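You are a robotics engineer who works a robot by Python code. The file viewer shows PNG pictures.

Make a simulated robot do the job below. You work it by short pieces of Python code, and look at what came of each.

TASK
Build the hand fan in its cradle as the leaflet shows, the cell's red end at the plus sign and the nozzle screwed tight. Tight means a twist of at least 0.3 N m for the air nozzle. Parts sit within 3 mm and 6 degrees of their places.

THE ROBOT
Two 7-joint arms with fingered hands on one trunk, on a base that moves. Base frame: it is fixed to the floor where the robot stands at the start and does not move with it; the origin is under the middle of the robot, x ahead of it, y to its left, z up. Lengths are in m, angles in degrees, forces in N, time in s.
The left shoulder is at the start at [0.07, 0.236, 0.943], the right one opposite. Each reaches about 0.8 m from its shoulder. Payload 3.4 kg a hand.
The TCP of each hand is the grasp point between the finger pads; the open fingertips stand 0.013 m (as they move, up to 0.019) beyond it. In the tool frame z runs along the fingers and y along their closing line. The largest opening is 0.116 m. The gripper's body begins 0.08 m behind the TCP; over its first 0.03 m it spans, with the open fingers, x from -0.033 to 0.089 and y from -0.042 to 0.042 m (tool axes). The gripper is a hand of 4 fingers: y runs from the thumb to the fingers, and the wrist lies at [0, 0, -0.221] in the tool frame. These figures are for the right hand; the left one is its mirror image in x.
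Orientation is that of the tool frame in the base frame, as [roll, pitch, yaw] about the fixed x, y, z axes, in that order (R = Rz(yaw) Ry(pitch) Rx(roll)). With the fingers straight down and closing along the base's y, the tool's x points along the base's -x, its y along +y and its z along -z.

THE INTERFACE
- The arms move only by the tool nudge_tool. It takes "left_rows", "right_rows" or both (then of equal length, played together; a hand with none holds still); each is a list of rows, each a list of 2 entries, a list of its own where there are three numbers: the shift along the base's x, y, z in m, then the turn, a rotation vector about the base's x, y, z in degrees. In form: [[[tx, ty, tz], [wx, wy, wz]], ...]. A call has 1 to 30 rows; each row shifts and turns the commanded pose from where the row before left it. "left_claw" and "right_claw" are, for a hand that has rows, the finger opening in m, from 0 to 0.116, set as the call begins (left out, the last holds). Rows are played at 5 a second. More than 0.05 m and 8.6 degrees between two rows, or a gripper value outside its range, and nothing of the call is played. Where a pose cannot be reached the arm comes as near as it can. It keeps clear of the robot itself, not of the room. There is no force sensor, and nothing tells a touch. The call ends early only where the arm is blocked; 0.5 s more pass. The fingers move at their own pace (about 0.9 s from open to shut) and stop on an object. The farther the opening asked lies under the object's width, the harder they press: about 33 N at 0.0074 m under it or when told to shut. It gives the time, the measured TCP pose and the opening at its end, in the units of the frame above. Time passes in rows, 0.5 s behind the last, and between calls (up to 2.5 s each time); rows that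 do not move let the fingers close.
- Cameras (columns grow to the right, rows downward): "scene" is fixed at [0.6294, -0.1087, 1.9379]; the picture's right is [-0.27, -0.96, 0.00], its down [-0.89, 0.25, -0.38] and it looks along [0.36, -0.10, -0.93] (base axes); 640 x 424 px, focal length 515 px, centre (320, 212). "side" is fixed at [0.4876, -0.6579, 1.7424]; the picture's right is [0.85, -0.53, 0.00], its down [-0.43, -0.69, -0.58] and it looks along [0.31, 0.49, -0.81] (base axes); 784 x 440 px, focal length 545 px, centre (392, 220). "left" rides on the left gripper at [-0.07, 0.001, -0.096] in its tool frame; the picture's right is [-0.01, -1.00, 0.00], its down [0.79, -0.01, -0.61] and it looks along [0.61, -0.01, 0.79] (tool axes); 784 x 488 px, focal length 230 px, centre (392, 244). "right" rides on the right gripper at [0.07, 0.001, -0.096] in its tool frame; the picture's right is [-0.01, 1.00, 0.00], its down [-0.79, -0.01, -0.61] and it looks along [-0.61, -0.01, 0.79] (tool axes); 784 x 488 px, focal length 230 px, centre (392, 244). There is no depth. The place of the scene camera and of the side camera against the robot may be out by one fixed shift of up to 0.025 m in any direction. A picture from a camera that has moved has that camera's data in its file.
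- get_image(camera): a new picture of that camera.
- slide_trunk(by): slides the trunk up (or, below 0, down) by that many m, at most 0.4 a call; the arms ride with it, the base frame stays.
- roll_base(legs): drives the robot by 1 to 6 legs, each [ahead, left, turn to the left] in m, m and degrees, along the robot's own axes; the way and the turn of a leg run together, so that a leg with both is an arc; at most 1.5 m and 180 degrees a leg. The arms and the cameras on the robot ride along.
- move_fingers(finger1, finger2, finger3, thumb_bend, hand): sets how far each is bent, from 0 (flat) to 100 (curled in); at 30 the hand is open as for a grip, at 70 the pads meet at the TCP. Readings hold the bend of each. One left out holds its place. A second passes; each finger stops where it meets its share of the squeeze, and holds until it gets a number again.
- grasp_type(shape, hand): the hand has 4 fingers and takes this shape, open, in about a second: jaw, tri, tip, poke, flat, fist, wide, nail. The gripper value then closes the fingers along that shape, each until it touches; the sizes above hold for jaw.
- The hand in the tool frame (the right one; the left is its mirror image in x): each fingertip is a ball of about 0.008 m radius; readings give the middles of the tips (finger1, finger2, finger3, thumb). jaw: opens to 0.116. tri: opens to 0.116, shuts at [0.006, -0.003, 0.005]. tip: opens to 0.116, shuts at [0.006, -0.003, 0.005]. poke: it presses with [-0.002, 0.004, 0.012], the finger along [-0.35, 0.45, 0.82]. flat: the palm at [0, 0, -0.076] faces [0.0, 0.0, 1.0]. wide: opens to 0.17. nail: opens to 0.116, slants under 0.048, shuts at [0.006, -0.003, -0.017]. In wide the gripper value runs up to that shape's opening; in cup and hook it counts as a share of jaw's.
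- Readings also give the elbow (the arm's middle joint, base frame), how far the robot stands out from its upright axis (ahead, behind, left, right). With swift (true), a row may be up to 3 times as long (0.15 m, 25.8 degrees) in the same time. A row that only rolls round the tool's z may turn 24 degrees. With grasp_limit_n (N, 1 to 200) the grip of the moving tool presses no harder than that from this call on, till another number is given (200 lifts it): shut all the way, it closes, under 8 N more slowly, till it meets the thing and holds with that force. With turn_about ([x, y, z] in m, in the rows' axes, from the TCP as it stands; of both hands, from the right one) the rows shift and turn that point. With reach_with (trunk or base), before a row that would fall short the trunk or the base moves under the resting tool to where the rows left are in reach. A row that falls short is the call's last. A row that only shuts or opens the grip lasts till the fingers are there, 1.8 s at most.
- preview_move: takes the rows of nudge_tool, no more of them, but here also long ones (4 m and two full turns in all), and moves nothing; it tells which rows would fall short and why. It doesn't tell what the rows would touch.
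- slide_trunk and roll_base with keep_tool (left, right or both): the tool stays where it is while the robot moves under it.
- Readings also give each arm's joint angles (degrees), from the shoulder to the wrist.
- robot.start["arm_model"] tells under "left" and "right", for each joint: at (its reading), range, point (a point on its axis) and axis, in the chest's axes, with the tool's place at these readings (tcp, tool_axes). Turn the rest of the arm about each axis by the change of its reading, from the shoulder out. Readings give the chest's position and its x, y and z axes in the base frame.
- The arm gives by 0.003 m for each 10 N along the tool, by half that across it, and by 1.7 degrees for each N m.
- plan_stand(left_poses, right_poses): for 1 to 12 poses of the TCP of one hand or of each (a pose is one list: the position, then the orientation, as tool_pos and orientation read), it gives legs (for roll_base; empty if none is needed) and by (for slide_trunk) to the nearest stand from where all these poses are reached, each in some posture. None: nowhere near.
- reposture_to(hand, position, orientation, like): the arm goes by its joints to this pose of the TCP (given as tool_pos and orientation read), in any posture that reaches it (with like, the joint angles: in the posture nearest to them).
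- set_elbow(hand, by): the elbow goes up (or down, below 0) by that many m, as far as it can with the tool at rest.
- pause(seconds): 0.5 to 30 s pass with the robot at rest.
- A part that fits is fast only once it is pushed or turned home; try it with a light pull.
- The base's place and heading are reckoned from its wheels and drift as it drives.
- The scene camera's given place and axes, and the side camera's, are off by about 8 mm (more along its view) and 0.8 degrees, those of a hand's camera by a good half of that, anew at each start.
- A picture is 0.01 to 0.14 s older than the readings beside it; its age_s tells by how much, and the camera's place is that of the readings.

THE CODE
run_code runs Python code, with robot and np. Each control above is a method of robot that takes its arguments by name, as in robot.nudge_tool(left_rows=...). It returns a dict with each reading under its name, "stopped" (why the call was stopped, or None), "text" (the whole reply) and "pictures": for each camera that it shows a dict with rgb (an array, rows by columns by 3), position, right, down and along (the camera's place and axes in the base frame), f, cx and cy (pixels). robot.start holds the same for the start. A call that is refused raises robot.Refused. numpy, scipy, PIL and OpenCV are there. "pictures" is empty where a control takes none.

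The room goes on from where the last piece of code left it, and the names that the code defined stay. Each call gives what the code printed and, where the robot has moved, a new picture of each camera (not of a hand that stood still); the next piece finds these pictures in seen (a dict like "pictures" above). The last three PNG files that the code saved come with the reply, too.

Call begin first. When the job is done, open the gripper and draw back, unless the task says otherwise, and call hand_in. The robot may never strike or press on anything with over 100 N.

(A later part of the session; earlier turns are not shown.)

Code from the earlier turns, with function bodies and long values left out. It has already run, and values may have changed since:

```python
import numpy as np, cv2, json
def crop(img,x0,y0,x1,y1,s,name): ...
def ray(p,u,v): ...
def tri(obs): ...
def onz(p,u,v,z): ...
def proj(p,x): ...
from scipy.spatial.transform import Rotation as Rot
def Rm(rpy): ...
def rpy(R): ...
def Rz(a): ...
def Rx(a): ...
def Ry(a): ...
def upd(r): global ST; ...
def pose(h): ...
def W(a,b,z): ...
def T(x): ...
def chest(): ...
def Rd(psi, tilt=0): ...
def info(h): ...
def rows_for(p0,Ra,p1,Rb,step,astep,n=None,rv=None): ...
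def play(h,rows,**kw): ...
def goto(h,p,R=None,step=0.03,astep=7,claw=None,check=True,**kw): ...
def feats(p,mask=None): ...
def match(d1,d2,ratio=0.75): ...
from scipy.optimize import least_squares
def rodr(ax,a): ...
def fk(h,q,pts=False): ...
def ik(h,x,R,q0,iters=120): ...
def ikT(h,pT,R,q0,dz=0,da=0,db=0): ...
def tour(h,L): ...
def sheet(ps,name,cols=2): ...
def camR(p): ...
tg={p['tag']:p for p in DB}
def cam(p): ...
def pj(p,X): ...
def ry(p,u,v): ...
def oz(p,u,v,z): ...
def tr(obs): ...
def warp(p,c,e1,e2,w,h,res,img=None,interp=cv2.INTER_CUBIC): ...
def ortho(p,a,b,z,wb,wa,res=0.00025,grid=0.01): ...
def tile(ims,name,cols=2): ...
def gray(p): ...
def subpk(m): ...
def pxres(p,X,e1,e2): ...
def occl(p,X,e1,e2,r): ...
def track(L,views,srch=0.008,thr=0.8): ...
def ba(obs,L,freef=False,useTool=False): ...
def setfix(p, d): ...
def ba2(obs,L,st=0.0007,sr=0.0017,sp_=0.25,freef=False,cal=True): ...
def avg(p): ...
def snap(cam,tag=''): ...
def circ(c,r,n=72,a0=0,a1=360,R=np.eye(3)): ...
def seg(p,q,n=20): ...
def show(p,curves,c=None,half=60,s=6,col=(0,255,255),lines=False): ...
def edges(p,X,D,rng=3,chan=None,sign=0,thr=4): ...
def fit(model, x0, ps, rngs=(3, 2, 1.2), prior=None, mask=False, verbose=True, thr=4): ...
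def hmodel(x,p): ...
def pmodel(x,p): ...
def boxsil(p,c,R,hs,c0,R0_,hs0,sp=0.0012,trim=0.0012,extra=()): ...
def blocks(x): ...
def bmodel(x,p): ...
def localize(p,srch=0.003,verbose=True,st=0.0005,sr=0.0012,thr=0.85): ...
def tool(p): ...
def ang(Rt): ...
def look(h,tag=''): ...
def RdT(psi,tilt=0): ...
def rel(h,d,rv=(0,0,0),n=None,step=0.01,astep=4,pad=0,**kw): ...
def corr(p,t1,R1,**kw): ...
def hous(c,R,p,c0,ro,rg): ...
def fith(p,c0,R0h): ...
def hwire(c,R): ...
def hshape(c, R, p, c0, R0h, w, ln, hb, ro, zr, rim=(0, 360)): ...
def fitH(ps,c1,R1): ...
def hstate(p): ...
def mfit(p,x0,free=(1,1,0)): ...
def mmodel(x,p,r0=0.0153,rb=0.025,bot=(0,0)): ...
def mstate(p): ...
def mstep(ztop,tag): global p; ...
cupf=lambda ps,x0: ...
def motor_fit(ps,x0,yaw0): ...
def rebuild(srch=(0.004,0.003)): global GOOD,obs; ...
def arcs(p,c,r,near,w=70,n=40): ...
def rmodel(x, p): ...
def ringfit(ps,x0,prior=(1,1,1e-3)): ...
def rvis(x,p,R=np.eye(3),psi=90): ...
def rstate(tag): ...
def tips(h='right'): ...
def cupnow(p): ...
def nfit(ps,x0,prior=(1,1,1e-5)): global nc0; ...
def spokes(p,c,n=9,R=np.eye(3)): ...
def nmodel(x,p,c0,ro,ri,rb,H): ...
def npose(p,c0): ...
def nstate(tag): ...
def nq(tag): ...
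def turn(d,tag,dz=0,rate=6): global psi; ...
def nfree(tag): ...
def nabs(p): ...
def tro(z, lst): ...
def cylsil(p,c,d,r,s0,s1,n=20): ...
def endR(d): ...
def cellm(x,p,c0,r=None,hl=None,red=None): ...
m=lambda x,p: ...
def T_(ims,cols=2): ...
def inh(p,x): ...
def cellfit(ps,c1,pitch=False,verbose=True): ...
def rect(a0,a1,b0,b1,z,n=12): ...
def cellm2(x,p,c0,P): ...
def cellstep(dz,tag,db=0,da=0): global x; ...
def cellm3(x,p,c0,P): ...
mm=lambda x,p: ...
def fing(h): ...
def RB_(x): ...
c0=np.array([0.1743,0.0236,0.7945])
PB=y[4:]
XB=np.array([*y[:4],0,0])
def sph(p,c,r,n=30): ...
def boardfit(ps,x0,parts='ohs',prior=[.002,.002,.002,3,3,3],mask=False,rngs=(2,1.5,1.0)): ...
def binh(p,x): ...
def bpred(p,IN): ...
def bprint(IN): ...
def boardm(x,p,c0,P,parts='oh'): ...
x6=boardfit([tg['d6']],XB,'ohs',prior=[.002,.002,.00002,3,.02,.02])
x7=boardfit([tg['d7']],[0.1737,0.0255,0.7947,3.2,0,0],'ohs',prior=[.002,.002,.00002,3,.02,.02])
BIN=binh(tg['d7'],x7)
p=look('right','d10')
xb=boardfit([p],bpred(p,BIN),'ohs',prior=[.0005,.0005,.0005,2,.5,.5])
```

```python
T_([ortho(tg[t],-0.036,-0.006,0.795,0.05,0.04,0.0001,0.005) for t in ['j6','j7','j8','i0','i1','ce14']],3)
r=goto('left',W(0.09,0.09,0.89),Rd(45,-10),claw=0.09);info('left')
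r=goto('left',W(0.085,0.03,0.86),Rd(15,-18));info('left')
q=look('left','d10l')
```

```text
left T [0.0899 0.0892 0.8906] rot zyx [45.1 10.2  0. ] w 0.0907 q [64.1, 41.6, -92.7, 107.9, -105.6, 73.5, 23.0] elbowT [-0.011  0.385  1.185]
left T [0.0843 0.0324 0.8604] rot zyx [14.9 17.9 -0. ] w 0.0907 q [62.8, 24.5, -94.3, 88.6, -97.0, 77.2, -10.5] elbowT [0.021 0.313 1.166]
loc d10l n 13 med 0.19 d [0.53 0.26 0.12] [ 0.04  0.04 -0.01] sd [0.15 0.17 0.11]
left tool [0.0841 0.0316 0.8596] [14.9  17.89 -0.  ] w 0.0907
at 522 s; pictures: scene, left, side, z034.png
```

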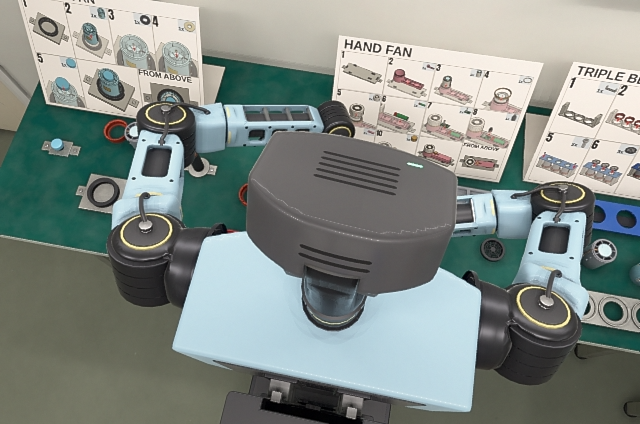

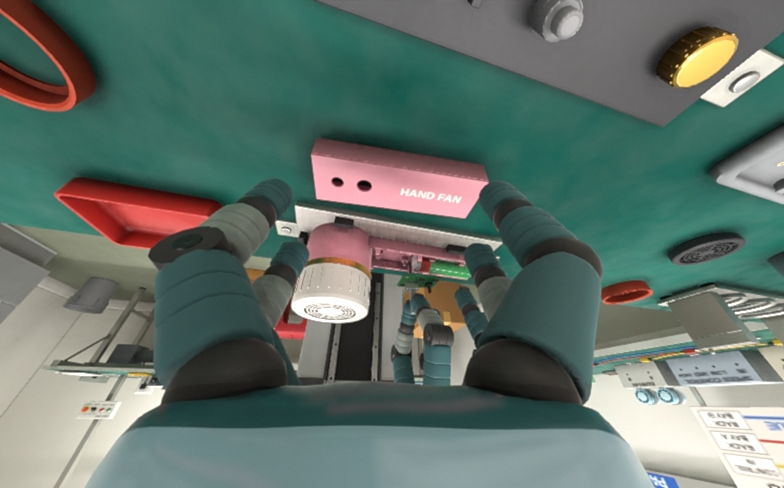

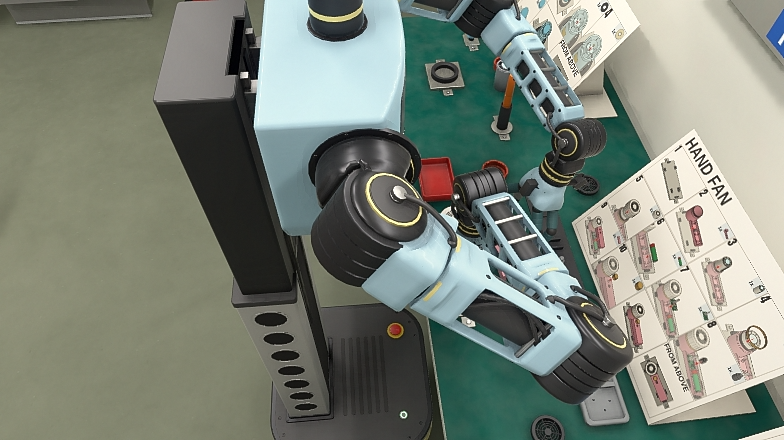

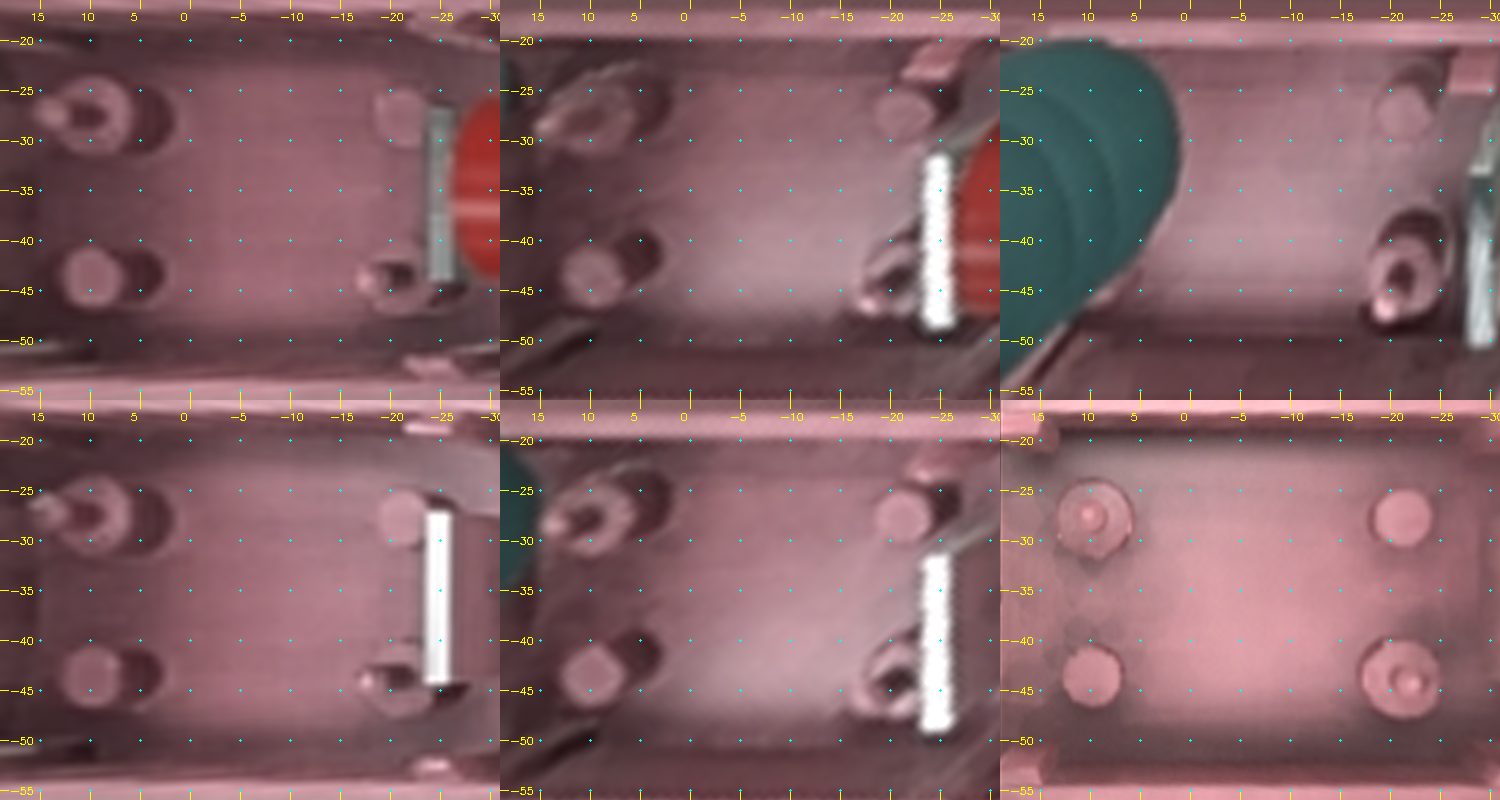

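```python
BT=np.array([-0.0356,-0.0053,0.7966,-0.2,0,0])
PINS=[np.array([-0.0436,-0.0212,0.8005]),np.array([-0.0276,0.0097,0.8005])]
p=tg['d10'];xb=boardfit([p],bpred(p,BIN),'oh',prior=[.001,.001,.0001,3,.1,.1]);BIN=binh(p,xb);bprint(BIN)
def bmove(p,xb,tgt,**kw):
    # move the held board from pose xb to tgt (rigidly)
    dR=RB_(tgt)@RB_(xb).T;t,R=tool(p)
    t1=np.array(tgt[:3])+dR@(t-np.array(xb[:3]))
    print('move',((t1-t)*1e3).round(2),Rot.from_matrix(dR).as_rotvec(degrees=True).round(2))
    return corr(p,t1,dR@R,**kw)
r=goto('left',W(0.068,0.005,0.848),Rd(8,-18));info('left')
r=bmove(p,[*xb[:4],0,0],[BT[0],BT[1]-0.0005,0.8223,-0.2,0,0],step=0.005,pad=1)
r=rel('right',[0,0,-0.010],step=0.003,pad=1)
p=look('right','d11');q=look('left','d11l');fing('right')
xb=boardfit([p],bpred(p,BIN),'oh',prior=[.001,.001,.0001,3,.1,.1]);bprint(binh(p,xb))
def bview(p,q,xb):
    pin=[circ(c,0.0016,10) for c in PINS]
    T_([show(p,boardm(xb,p,c0,PB,'ohs'),c=(388,240),half=(45,55),s=8),show(q,boardm(xb,q,c0,PB,'ohfS')+pin,c=np.array(xb[:3])+[0,0,0.002],half=(30,27.5),s=16)],2)
bview(p,q,xb)
```

```text
fit [-0.0354 -0.0337  0.8227  1.9878  1.9057 -0.0098] n 95 med 0.2
in hand [-12.1   -0.55  28.51] [ 5.18  1.67 -0.2 ]
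left T [0.0684 0.0019 0.8487] rot zyx [ 8.  17.9  0.2] w 0.0907 q [61.8, 18.0, -96.2, 85.4, -98.6, 77.5, -13.1] elbowT [0.023 0.279 1.158]
move [-0.68 27.96 -0.36] [ 0.    0.   -2.19]
loc d11 n 6 med 0.24 d [ 0.03 -0.04 -0.3 ] [-0.   -0.04  0.01] sd [0.18 0.24 0.27]
right tool [-0.0371 -0.0177  0.8412] [84.6  -0.13  0.1 ] w 0.0457
loc d11l n 8 med 0.14 d [-0.68  0.16  0.13] [-0.    0.03 -0.06] sd [0.16 0.18 0.15]
left tool [0.0672 0.0026 0.848 ] [ 8.06 17.78  0.03] w 0.0907
right bend [55.0, 70.0, 70.0, 54.0] tips [[18.7, 30.4, 3.3], [-18.2, 9.7, 1.1], [-18.5, -8.4, 1.1], [19.0, -29.9, 4.2]] w 0.0457
fit [-0.0355 -0.0057  0.8128  0.4304  1.8193 -0.1392] n 96 med 0.23
in hand [-12.03  -0.44  28.46] [ 5.84  1.68 -0.23]
at 525 s; pictures: scene, right, left, side, z035.png
```

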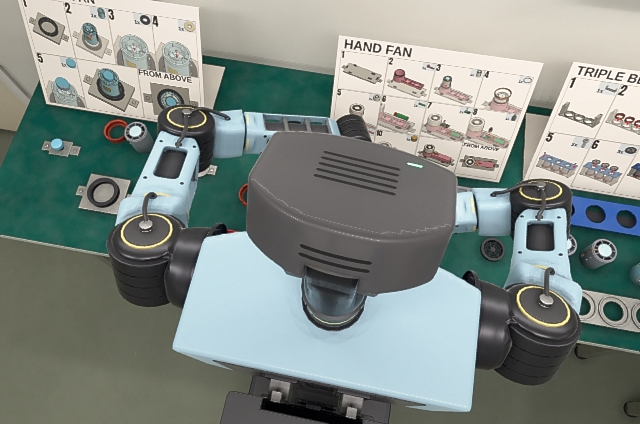

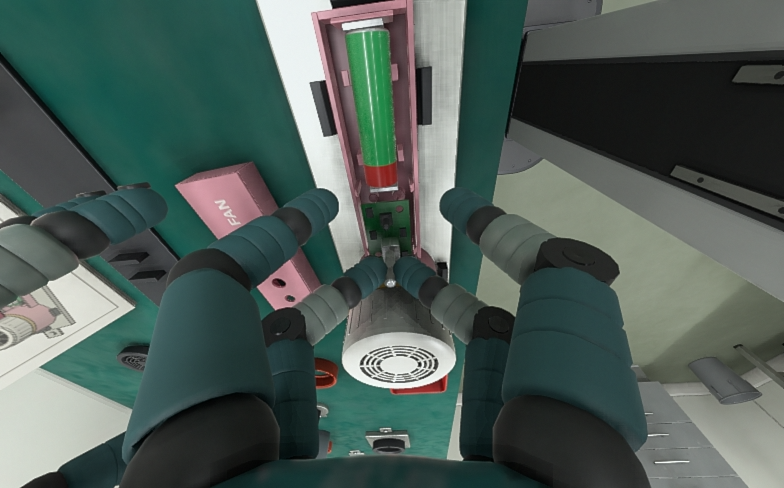

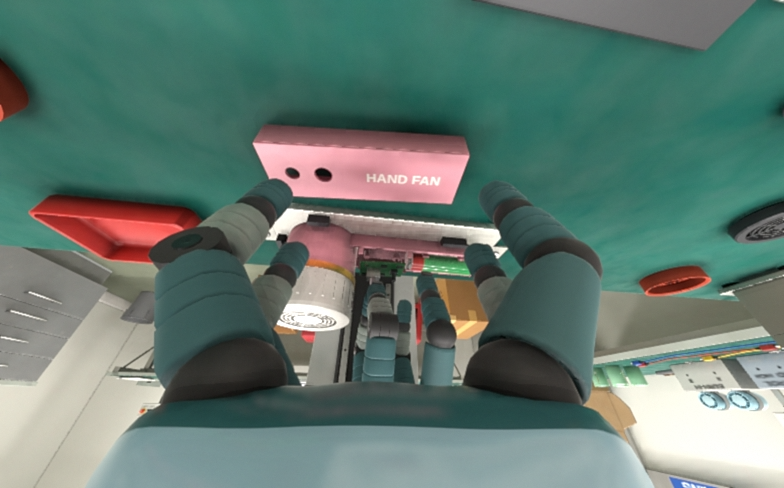

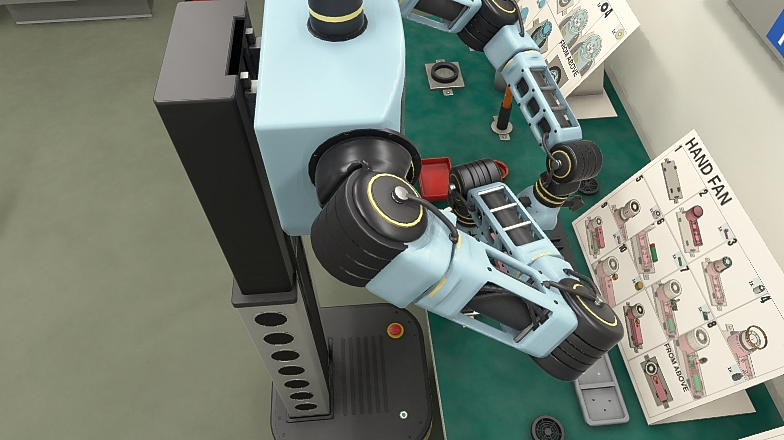

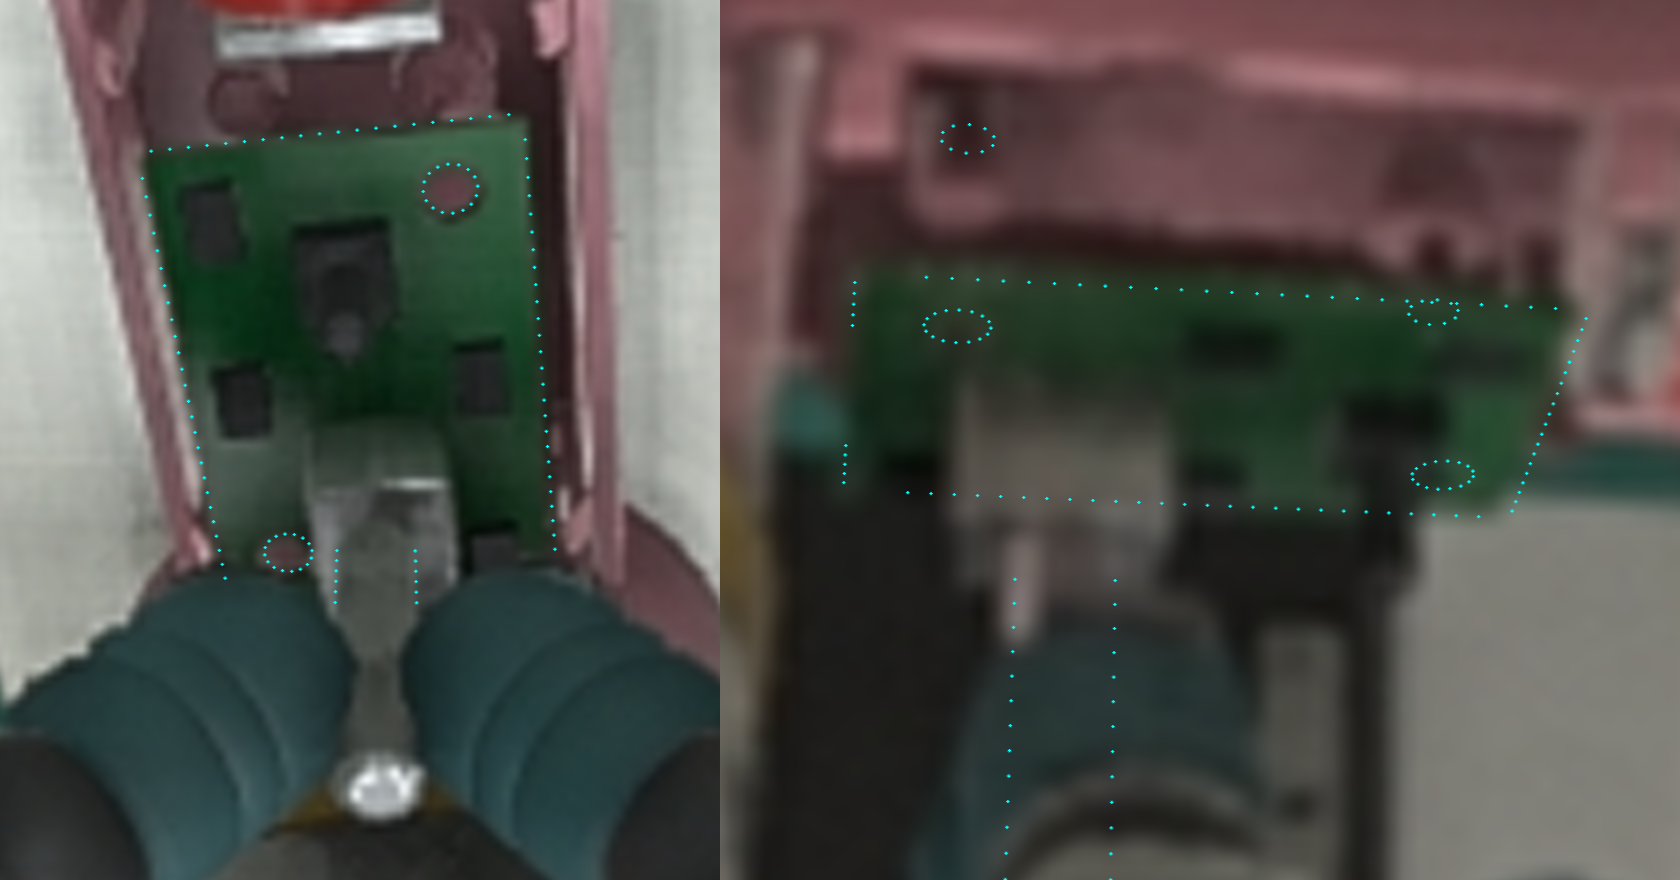

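```python
BOS=[circ([-0.0436,-0.0212,0.795],0.004,20),circ([-0.0277,-0.0211,0.795],0.003,16),circ([-0.0276,0.0097,0.795],0.004,20),circ([-0.0435,0.0098,0.795],0.003,16)]
PLF=rect(-0.0436,-0.0276,-0.0322,-0.0302,0.806,8)
def holes(x):
    R=RB_(x);H=[np.array(x[:3])+R@[-0.008,-0.0159,-0.0016],np.array(x[:3])+R@[0.008,0.0151,-0.0016]]
    print('hole-pin mm',[((h-c)*1e3).round(2).tolist() for h,c in zip(H,PINS)])
def bstep(d,rv,tag,step=0.002):
    global xb,BIN
    r=rel('right',d,rv,step=step,pad=1)
    p=look('right',tag);q=look('left',tag+'l');fing('right')
    xb=boardfit([p],bpred(p,BIN),'oh',prior=[.001,.001,.0002,3,1,.3]);BIN=binh(p,xb);bprint(BIN);holes(xb)
    pin=[circ(c,0.0016,10) for c in PINS]
    im=show(p,boardm(xb,p,c0,PB,'oh'),c=(388,230),half=(45,55),s=8);im2=show(p,BOS[:2]+PLF+pin,c=(388,230),half=(45,55),s=8,col=(255,255,0))
    m=(im2==np.array([255,255,0])).all(-1);im[m]=im2[m]
    T_([im,np.clip(show(q,[],c=np.array(xb[:3])+[0,0,0.002],half=(30,27.5),s=16)*1.5,0,255)],2)
BIN=binh(tg['d11'],xb);holes(xb)
bstep([0,0.0003,-0.0075],[0,0,-0.4],'d12',0.003)
```

```text
hole-pin mm [[0.19, -0.43, 10.19], [-0.04, -0.23, 11.22]]
loc d12 n 5 med 0.09 d [-0.97 -0.55 -0.94] [-0.01  0.   -0.05] sd [0.16 0.18 0.23]
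right tool [-0.0374 -0.0171  0.834 ] [84.59 -0.1   0.09] w 0.0457
loc d12l n 8 med 0.17 d [-0.72  0.18  0.09] [-0.    0.03 -0.05] sd [0.15 0.18 0.15]
left tool [0.0671 0.0026 0.848 ] [ 8.06 17.78  0.03] w 0.0907
right bend [55.0, 70.0, 70.0, 54.0] tips [[18.7, 30.4, 3.3], [-18.2, 9.7, 1.1], [-18.5, -8.4, 1.1], [19.0, -29.9, 4.2]] w 0.0457
fit [-0.0357 -0.0069  0.8088 -0.1044 -1.6758 -0.0053] n 100 med 0.187
in hand [-10.3   -0.75  25.25] [ 5.3  -1.78 -0.08]
hole-pin mm [[-0.11, -1.62, 7.16], [-0.05, -1.56, 6.25]]
at 526 s; pictures: scene, right, side, z036.png
```

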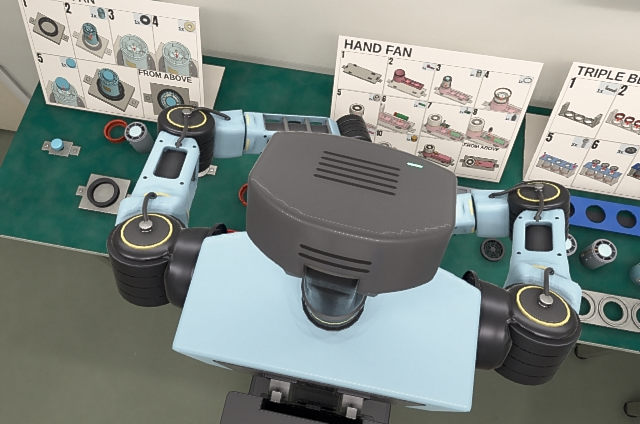

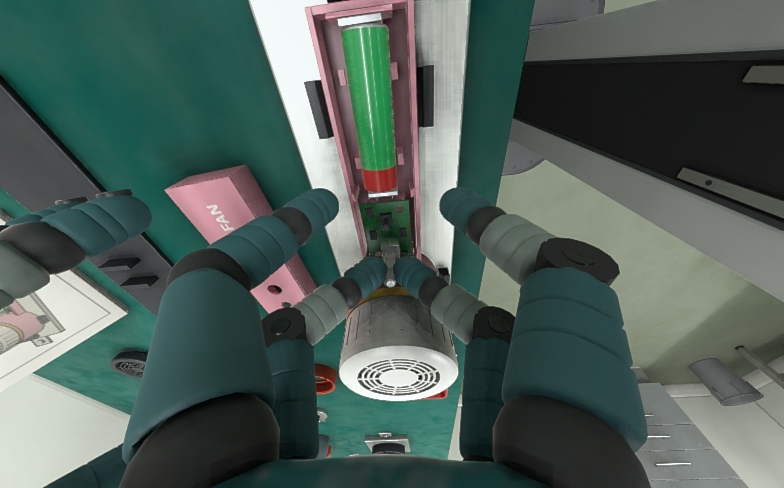

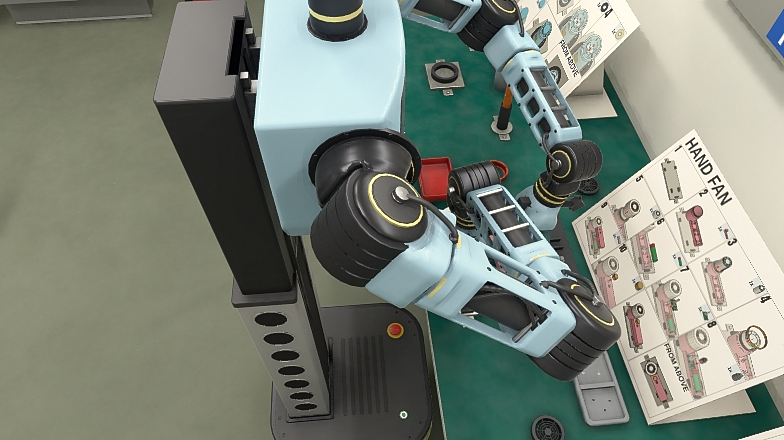

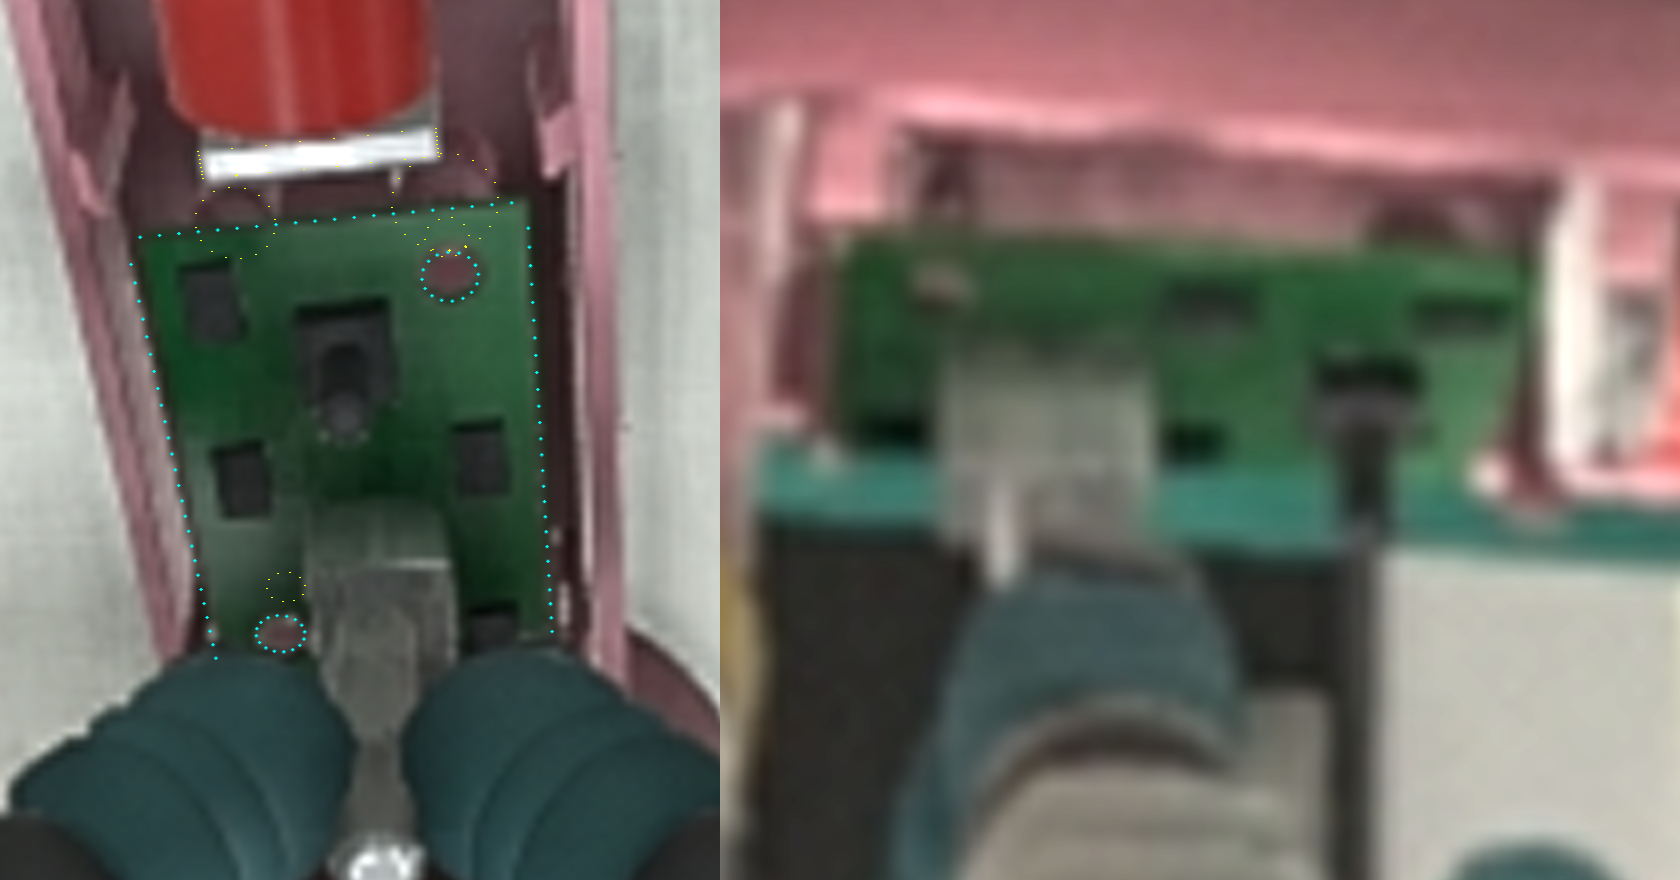

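```python
def fit2(model,x0,ps,rngs=(2,1.5,1.0),prior=None,verbose=True,thr=4,sig=0.35):
    x=np.array(x0,float);x0=x.copy()
    for rng in rngs:
        M=[[edges(p,cu[0],cu[1],rng,*cu[2:],thr=thr) for cu in model(x,p)] for p in ps]
        def f(y):
            r=np.concatenate([((pj(p,cu[0])-e)*n).sum(1)[ok] for p,m in zip(ps,M) for cu,(e,n,ok) in zip(model(y,p),m)])/sig
            r=np.sign(r)*np.sqrt(np.log1p(r*r))*0.5   # edge points are correlated
            return np.r_[r,(y-x0)/np.array(prior)]
        s=least_squares(f,x,x_scale=np.array(prior));x=s.x
    if verbose:
        sd=np.sqrt(np.diag(np.linalg.inv(s.jac.T@s.jac)));print('fit2',x,'sd',sd,'n',len(s.fun),'med',np.median(abs(s.fun)).round(3))
    return x
def boardside(x,p,c0,P):
    hw,hl,ha,hb,hr,sb,sr,sh_=P
    c=np.array(x[:3]);R=RB_(x);F=lambda *v:c+R@np.array(v,float)
    return [seg(F(hw,-hl+0.002,-0.0016),F(hw,hl-0.002,-0.0016),30),seg(F(0,hl,-0.0004),F(hw-0.001,hl,-0.0004),6),seg(F(-hw+0.002,-hl,0),F(hw-0.001,-hl,0),10),
            seg(F(-hw,-0.008,0),F(-hw,0.001,0),6),seg(F(-hw,0.016,0),F(-hw,0.020,0),4)]
bm=lambda x,p:boardm(x,p,c0,PB,'oh') if p['cam']=='right' else boardside(x,p,c0,PB)
BIN=(np.array([-12.03,-0.44,28.46])/1e3,RdT(90).T@RB_([0,0,0,5.6,1.2,-0.2]))
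for t in ['d11','d12']:
    p,q=tg[t],tg[t+'l']
    xb=fit2(bm,bpred(p,BIN),[p,q],prior=[.001,.001,.0005,2,1.5,.7]);bprint(binh(p,xb));holes(xb)
T_([show(p,bm(xb,p),c=(388,230),half=(45,55),s=8),np.clip(show(q,bm(xb,q)+[circ(c,0.0016,10) for c in PINS],c=np.array(xb[:3])+[0,0,0.002],half=(30,27.5),s=16)*1.5,0,255)],2)
```

```text
fit2 [-0.0355 -0.0058  0.8131  0.0745  2.0797 -0.4708] sd [0.0001 0.0002 0.0002 0.3862 0.627  0.5834] n 125 med 0.344
in hand [-11.98  -0.49  28.22] [ 5.48  1.95 -0.56]
hole-pin mm [[0.14, -0.43, 10.31], [0.1, -0.33, 11.57]]
fit2 [-0.0358 -0.0055  0.8062  0.0988  1.5032 -0.9149] sd [0.0001 0.0001 0.0002 0.3651 0.5499 0.5655] n 130 med 0.356
in hand [-11.67  -0.52  27.89] [ 5.51  1.39 -0.99]
hole-pin mm [[-0.13, -0.17, 3.51], [-0.19, -0.06, 4.58]]
at 526 s; pictures: z037.png
```

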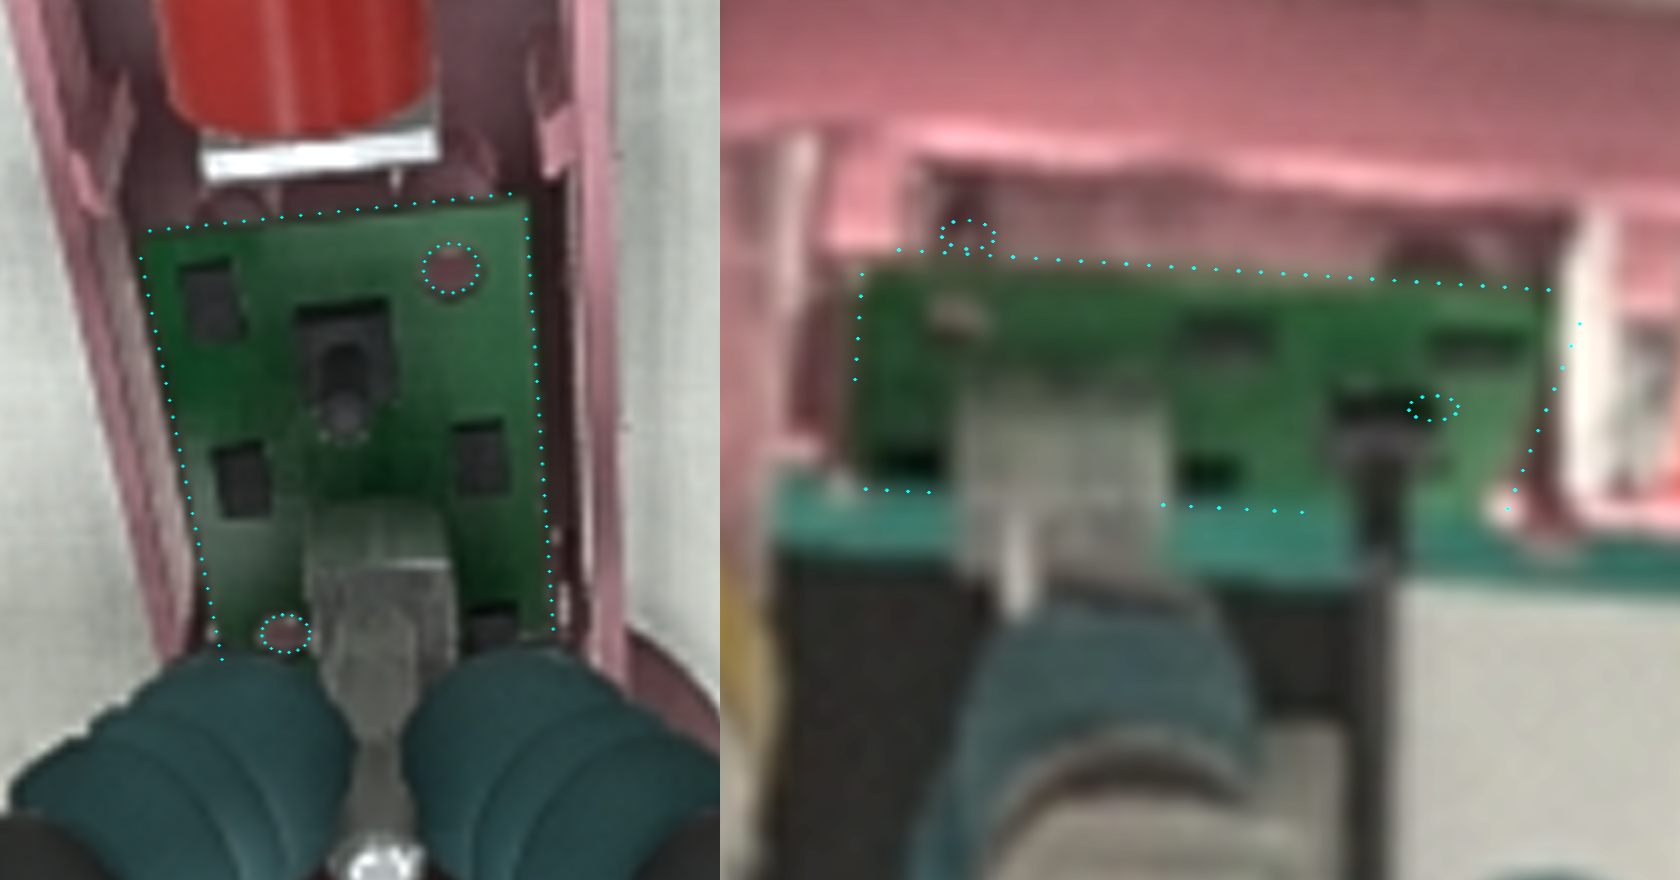

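```python
BIN=binh(p,xb)
def bstep(d,rv,tag,step=0.0015):
    global xb,BIN
    r=rel('right',d,rv,step=step,pad=1)
    p=look('right',tag);q=look('left',tag+'l');fing('right')
    xb=fit2(bm,bpred(p,BIN),[p,q],prior=[.001,.001,.0006,2,1.5,.7]);BIN=binh(p,xb);bprint(BIN);holes(xb)
    T_([show(p,[],c=(388,235),half=(45,55),s=8),np.clip(show(q,[circ(c,0.0016,10) for c in PINS],c=np.array([-0.0356,-0.0053,0.804]),half=(30,27.5),s=16)*1.5,0,255)],2)
bstep([0.0001,0,-0.003],[0,0,0],'d13')
```

```text
loc d13 n 5 med 0.15 d [0.15 0.2  0.51] [ 0.02 -0.04  0.  ] sd [0.2  0.22 0.25]
right tool [-0.0367 -0.0169  0.8305] [84.58 -0.15  0.07] w 0.0457
loc d13l n 8 med 0.14 d [-0.66  0.18  0.13] [-0.01  0.03 -0.05] sd [0.16 0.18 0.15]
left tool [0.0672 0.0026 0.848 ] [ 8.06 17.78  0.02] w 0.0907
right bend [55.0, 70.0, 70.0, 54.0] tips [[18.7, 30.4, 3.3], [-18.2, 9.7, 1.1], [-18.5, -8.4, 1.1], [19.0, -29.9, 4.2]] w 0.0457
fit2 [-0.0349 -0.0053  0.8034 -0.7807  0.2564 -0.8287] sd [0.0001 0.0002 0.0002 0.3264 0.5818 0.5429] n 123 med 0.386
in hand [-11.61  -0.77  27.16] [ 4.64  0.1  -0.88]
hole-pin mm [[0.55, 0.09, 1.12], [0.97, -0.03, 1.49]]
at 527 s; pictures: scene, right, side, z038.png
```

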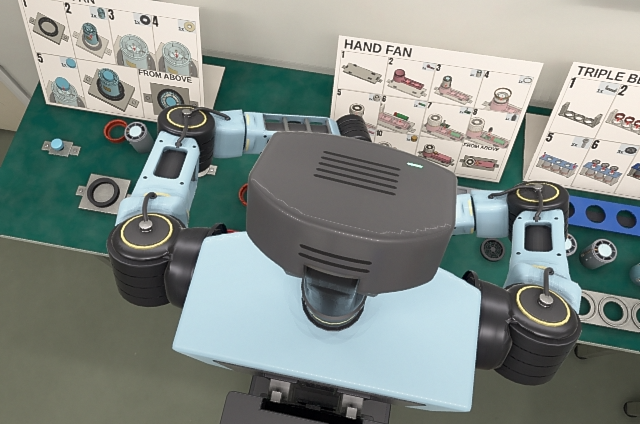

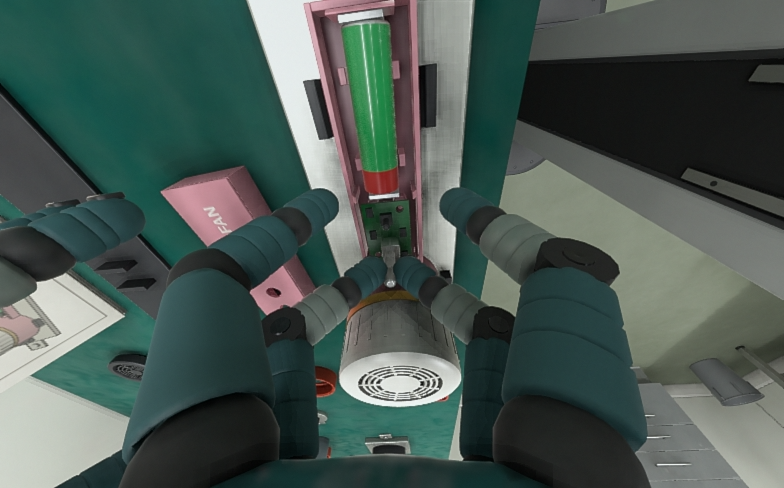

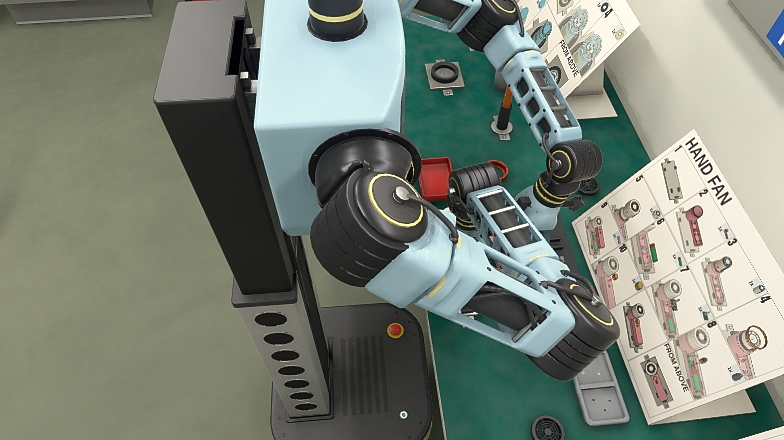

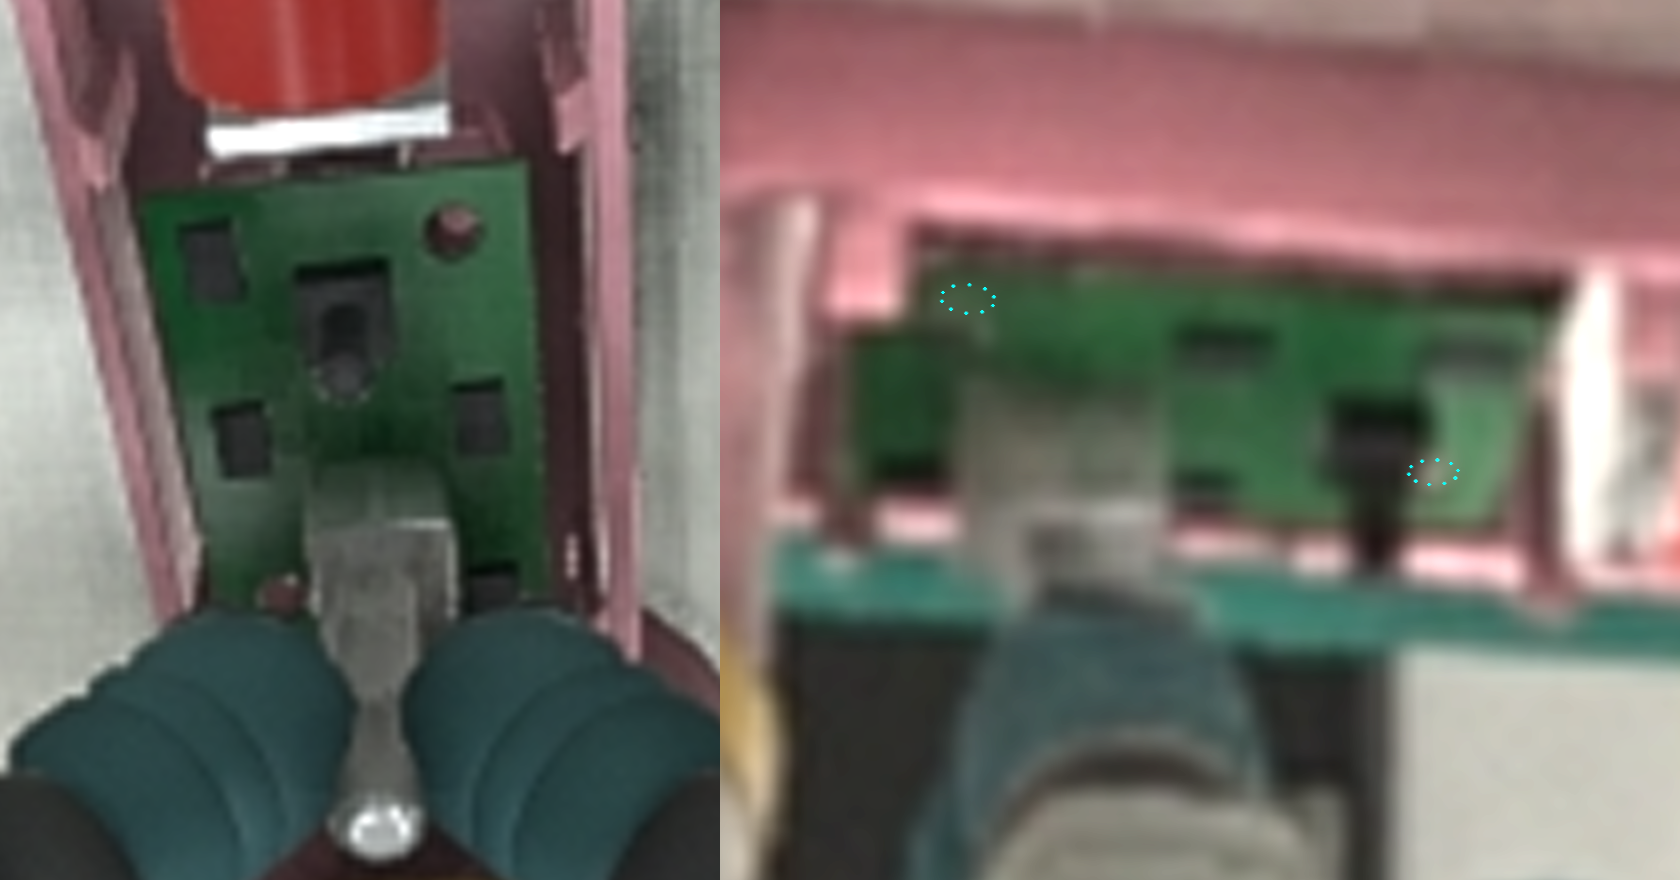

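```python
bstep([-0.0006,0,-0.0008],[0,0,0.2],'d14')
```

```text
loc d14 n 5 med 0.37 d [-0.27 -0.2   0.07] [ 0.01 -0.06 -0.02] sd [0.2  0.25 0.26]
right tool [-0.0379 -0.0177  0.8302] [84.62 -0.12  0.14] w 0.0457
loc d14l n 8 med 0.13 d [-0.66  0.16  0.14] [-0.    0.03 -0.05] sd [0.16 0.18 0.16]
left tool [0.0672 0.0026 0.8481] [ 8.06 17.78  0.03] w 0.0907
right bend [55.0, 71.0, 71.0, 54.0] tips [[18.7, 30.4, 3.3], [-19.4, 8.3, 1.0], [-18.9, -7.8, -0.1], [19.0, -29.9, 4.2]] w 0.0457
fit2 [-0.036  -0.0057  0.8029 -2.0792 -0.41   -0.4857] sd [0.0001 0.0002 0.0002 0.3127 0.5475 0.5446] n 114 med 0.221
in hand [-12.06  -0.84  27.38] [ 3.3  -0.54 -0.62]
hole-pin mm [[-0.97, -0.1, 0.81], [0.15, -0.6, 0.73]]
at 528 s; pictures: scene, side, z039.png
```

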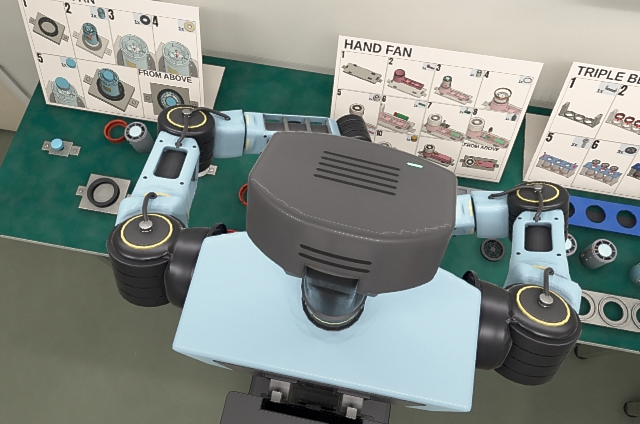

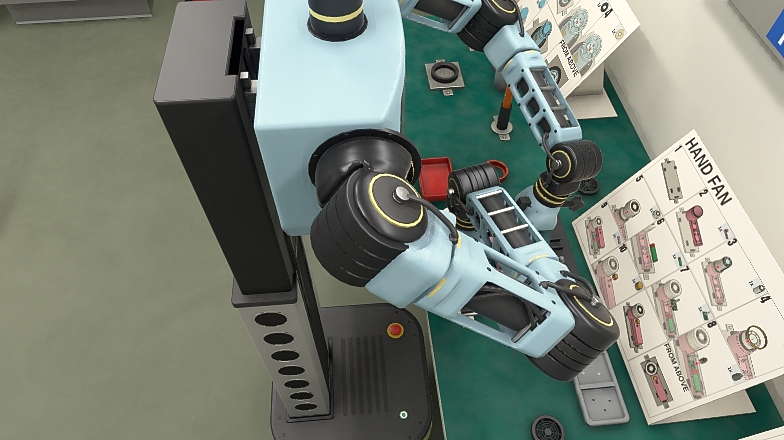

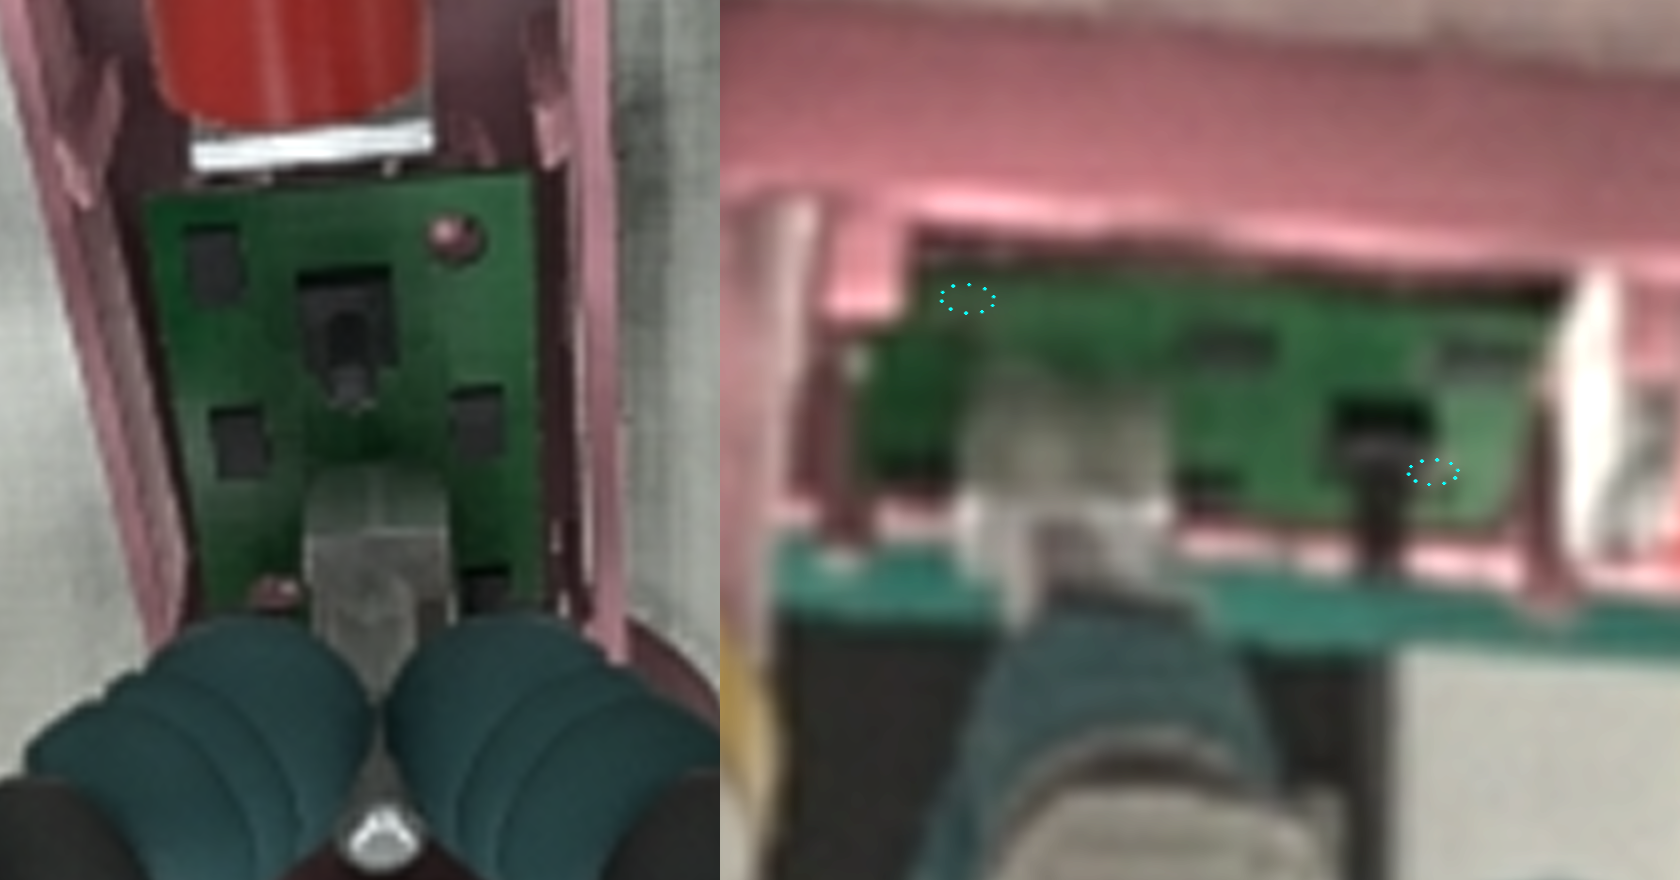

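```python
r=rel('right',[0.0007,0.0003,0],[0,0,1.7],n=1)
bstep([0,0,-0.002],[0,0,0],'d15',0.001)
```

```text
loc d15 n 4 med 0.19 d [-0.3   0.65 -0.18] [ 0.04 -0.    0.04] sd [0.18 0.23 0.25]
right tool [-0.0364 -0.0172  0.8276] [86.13 -0.14  0.14] w 0.0457
loc d15l n 8 med 0.13 d [-0.76  0.14  0.09] [-0.    0.03 -0.05] sd [0.15 0.18 0.15]
left tool [0.0671 0.0026 0.848 ] [ 8.07 17.78  0.03] w 0.0907
right bend [55.0, 71.0, 71.0, 54.0] tips [[18.7, 30.4, 3.3], [-19.4, 8.3, 1.0], [-18.9, -7.8, -0.1], [19.0, -29.9, 4.2]] w 0.0457
fit2 [-0.0353 -0.0062  0.8004 -0.8476 -0.0046 -0.7646] sd [0.0001 0.0001 0.0002 0.3456 0.4877 0.5934] n 135 med 0.204
in hand [-10.94  -0.41  27.24] [ 3.02 -0.15 -0.89]
hole-pin mm [[0.05, -0.8, -1.84], [0.51, -0.94, -1.63]]
at 530 s; pictures: scene, side, z040.png
```

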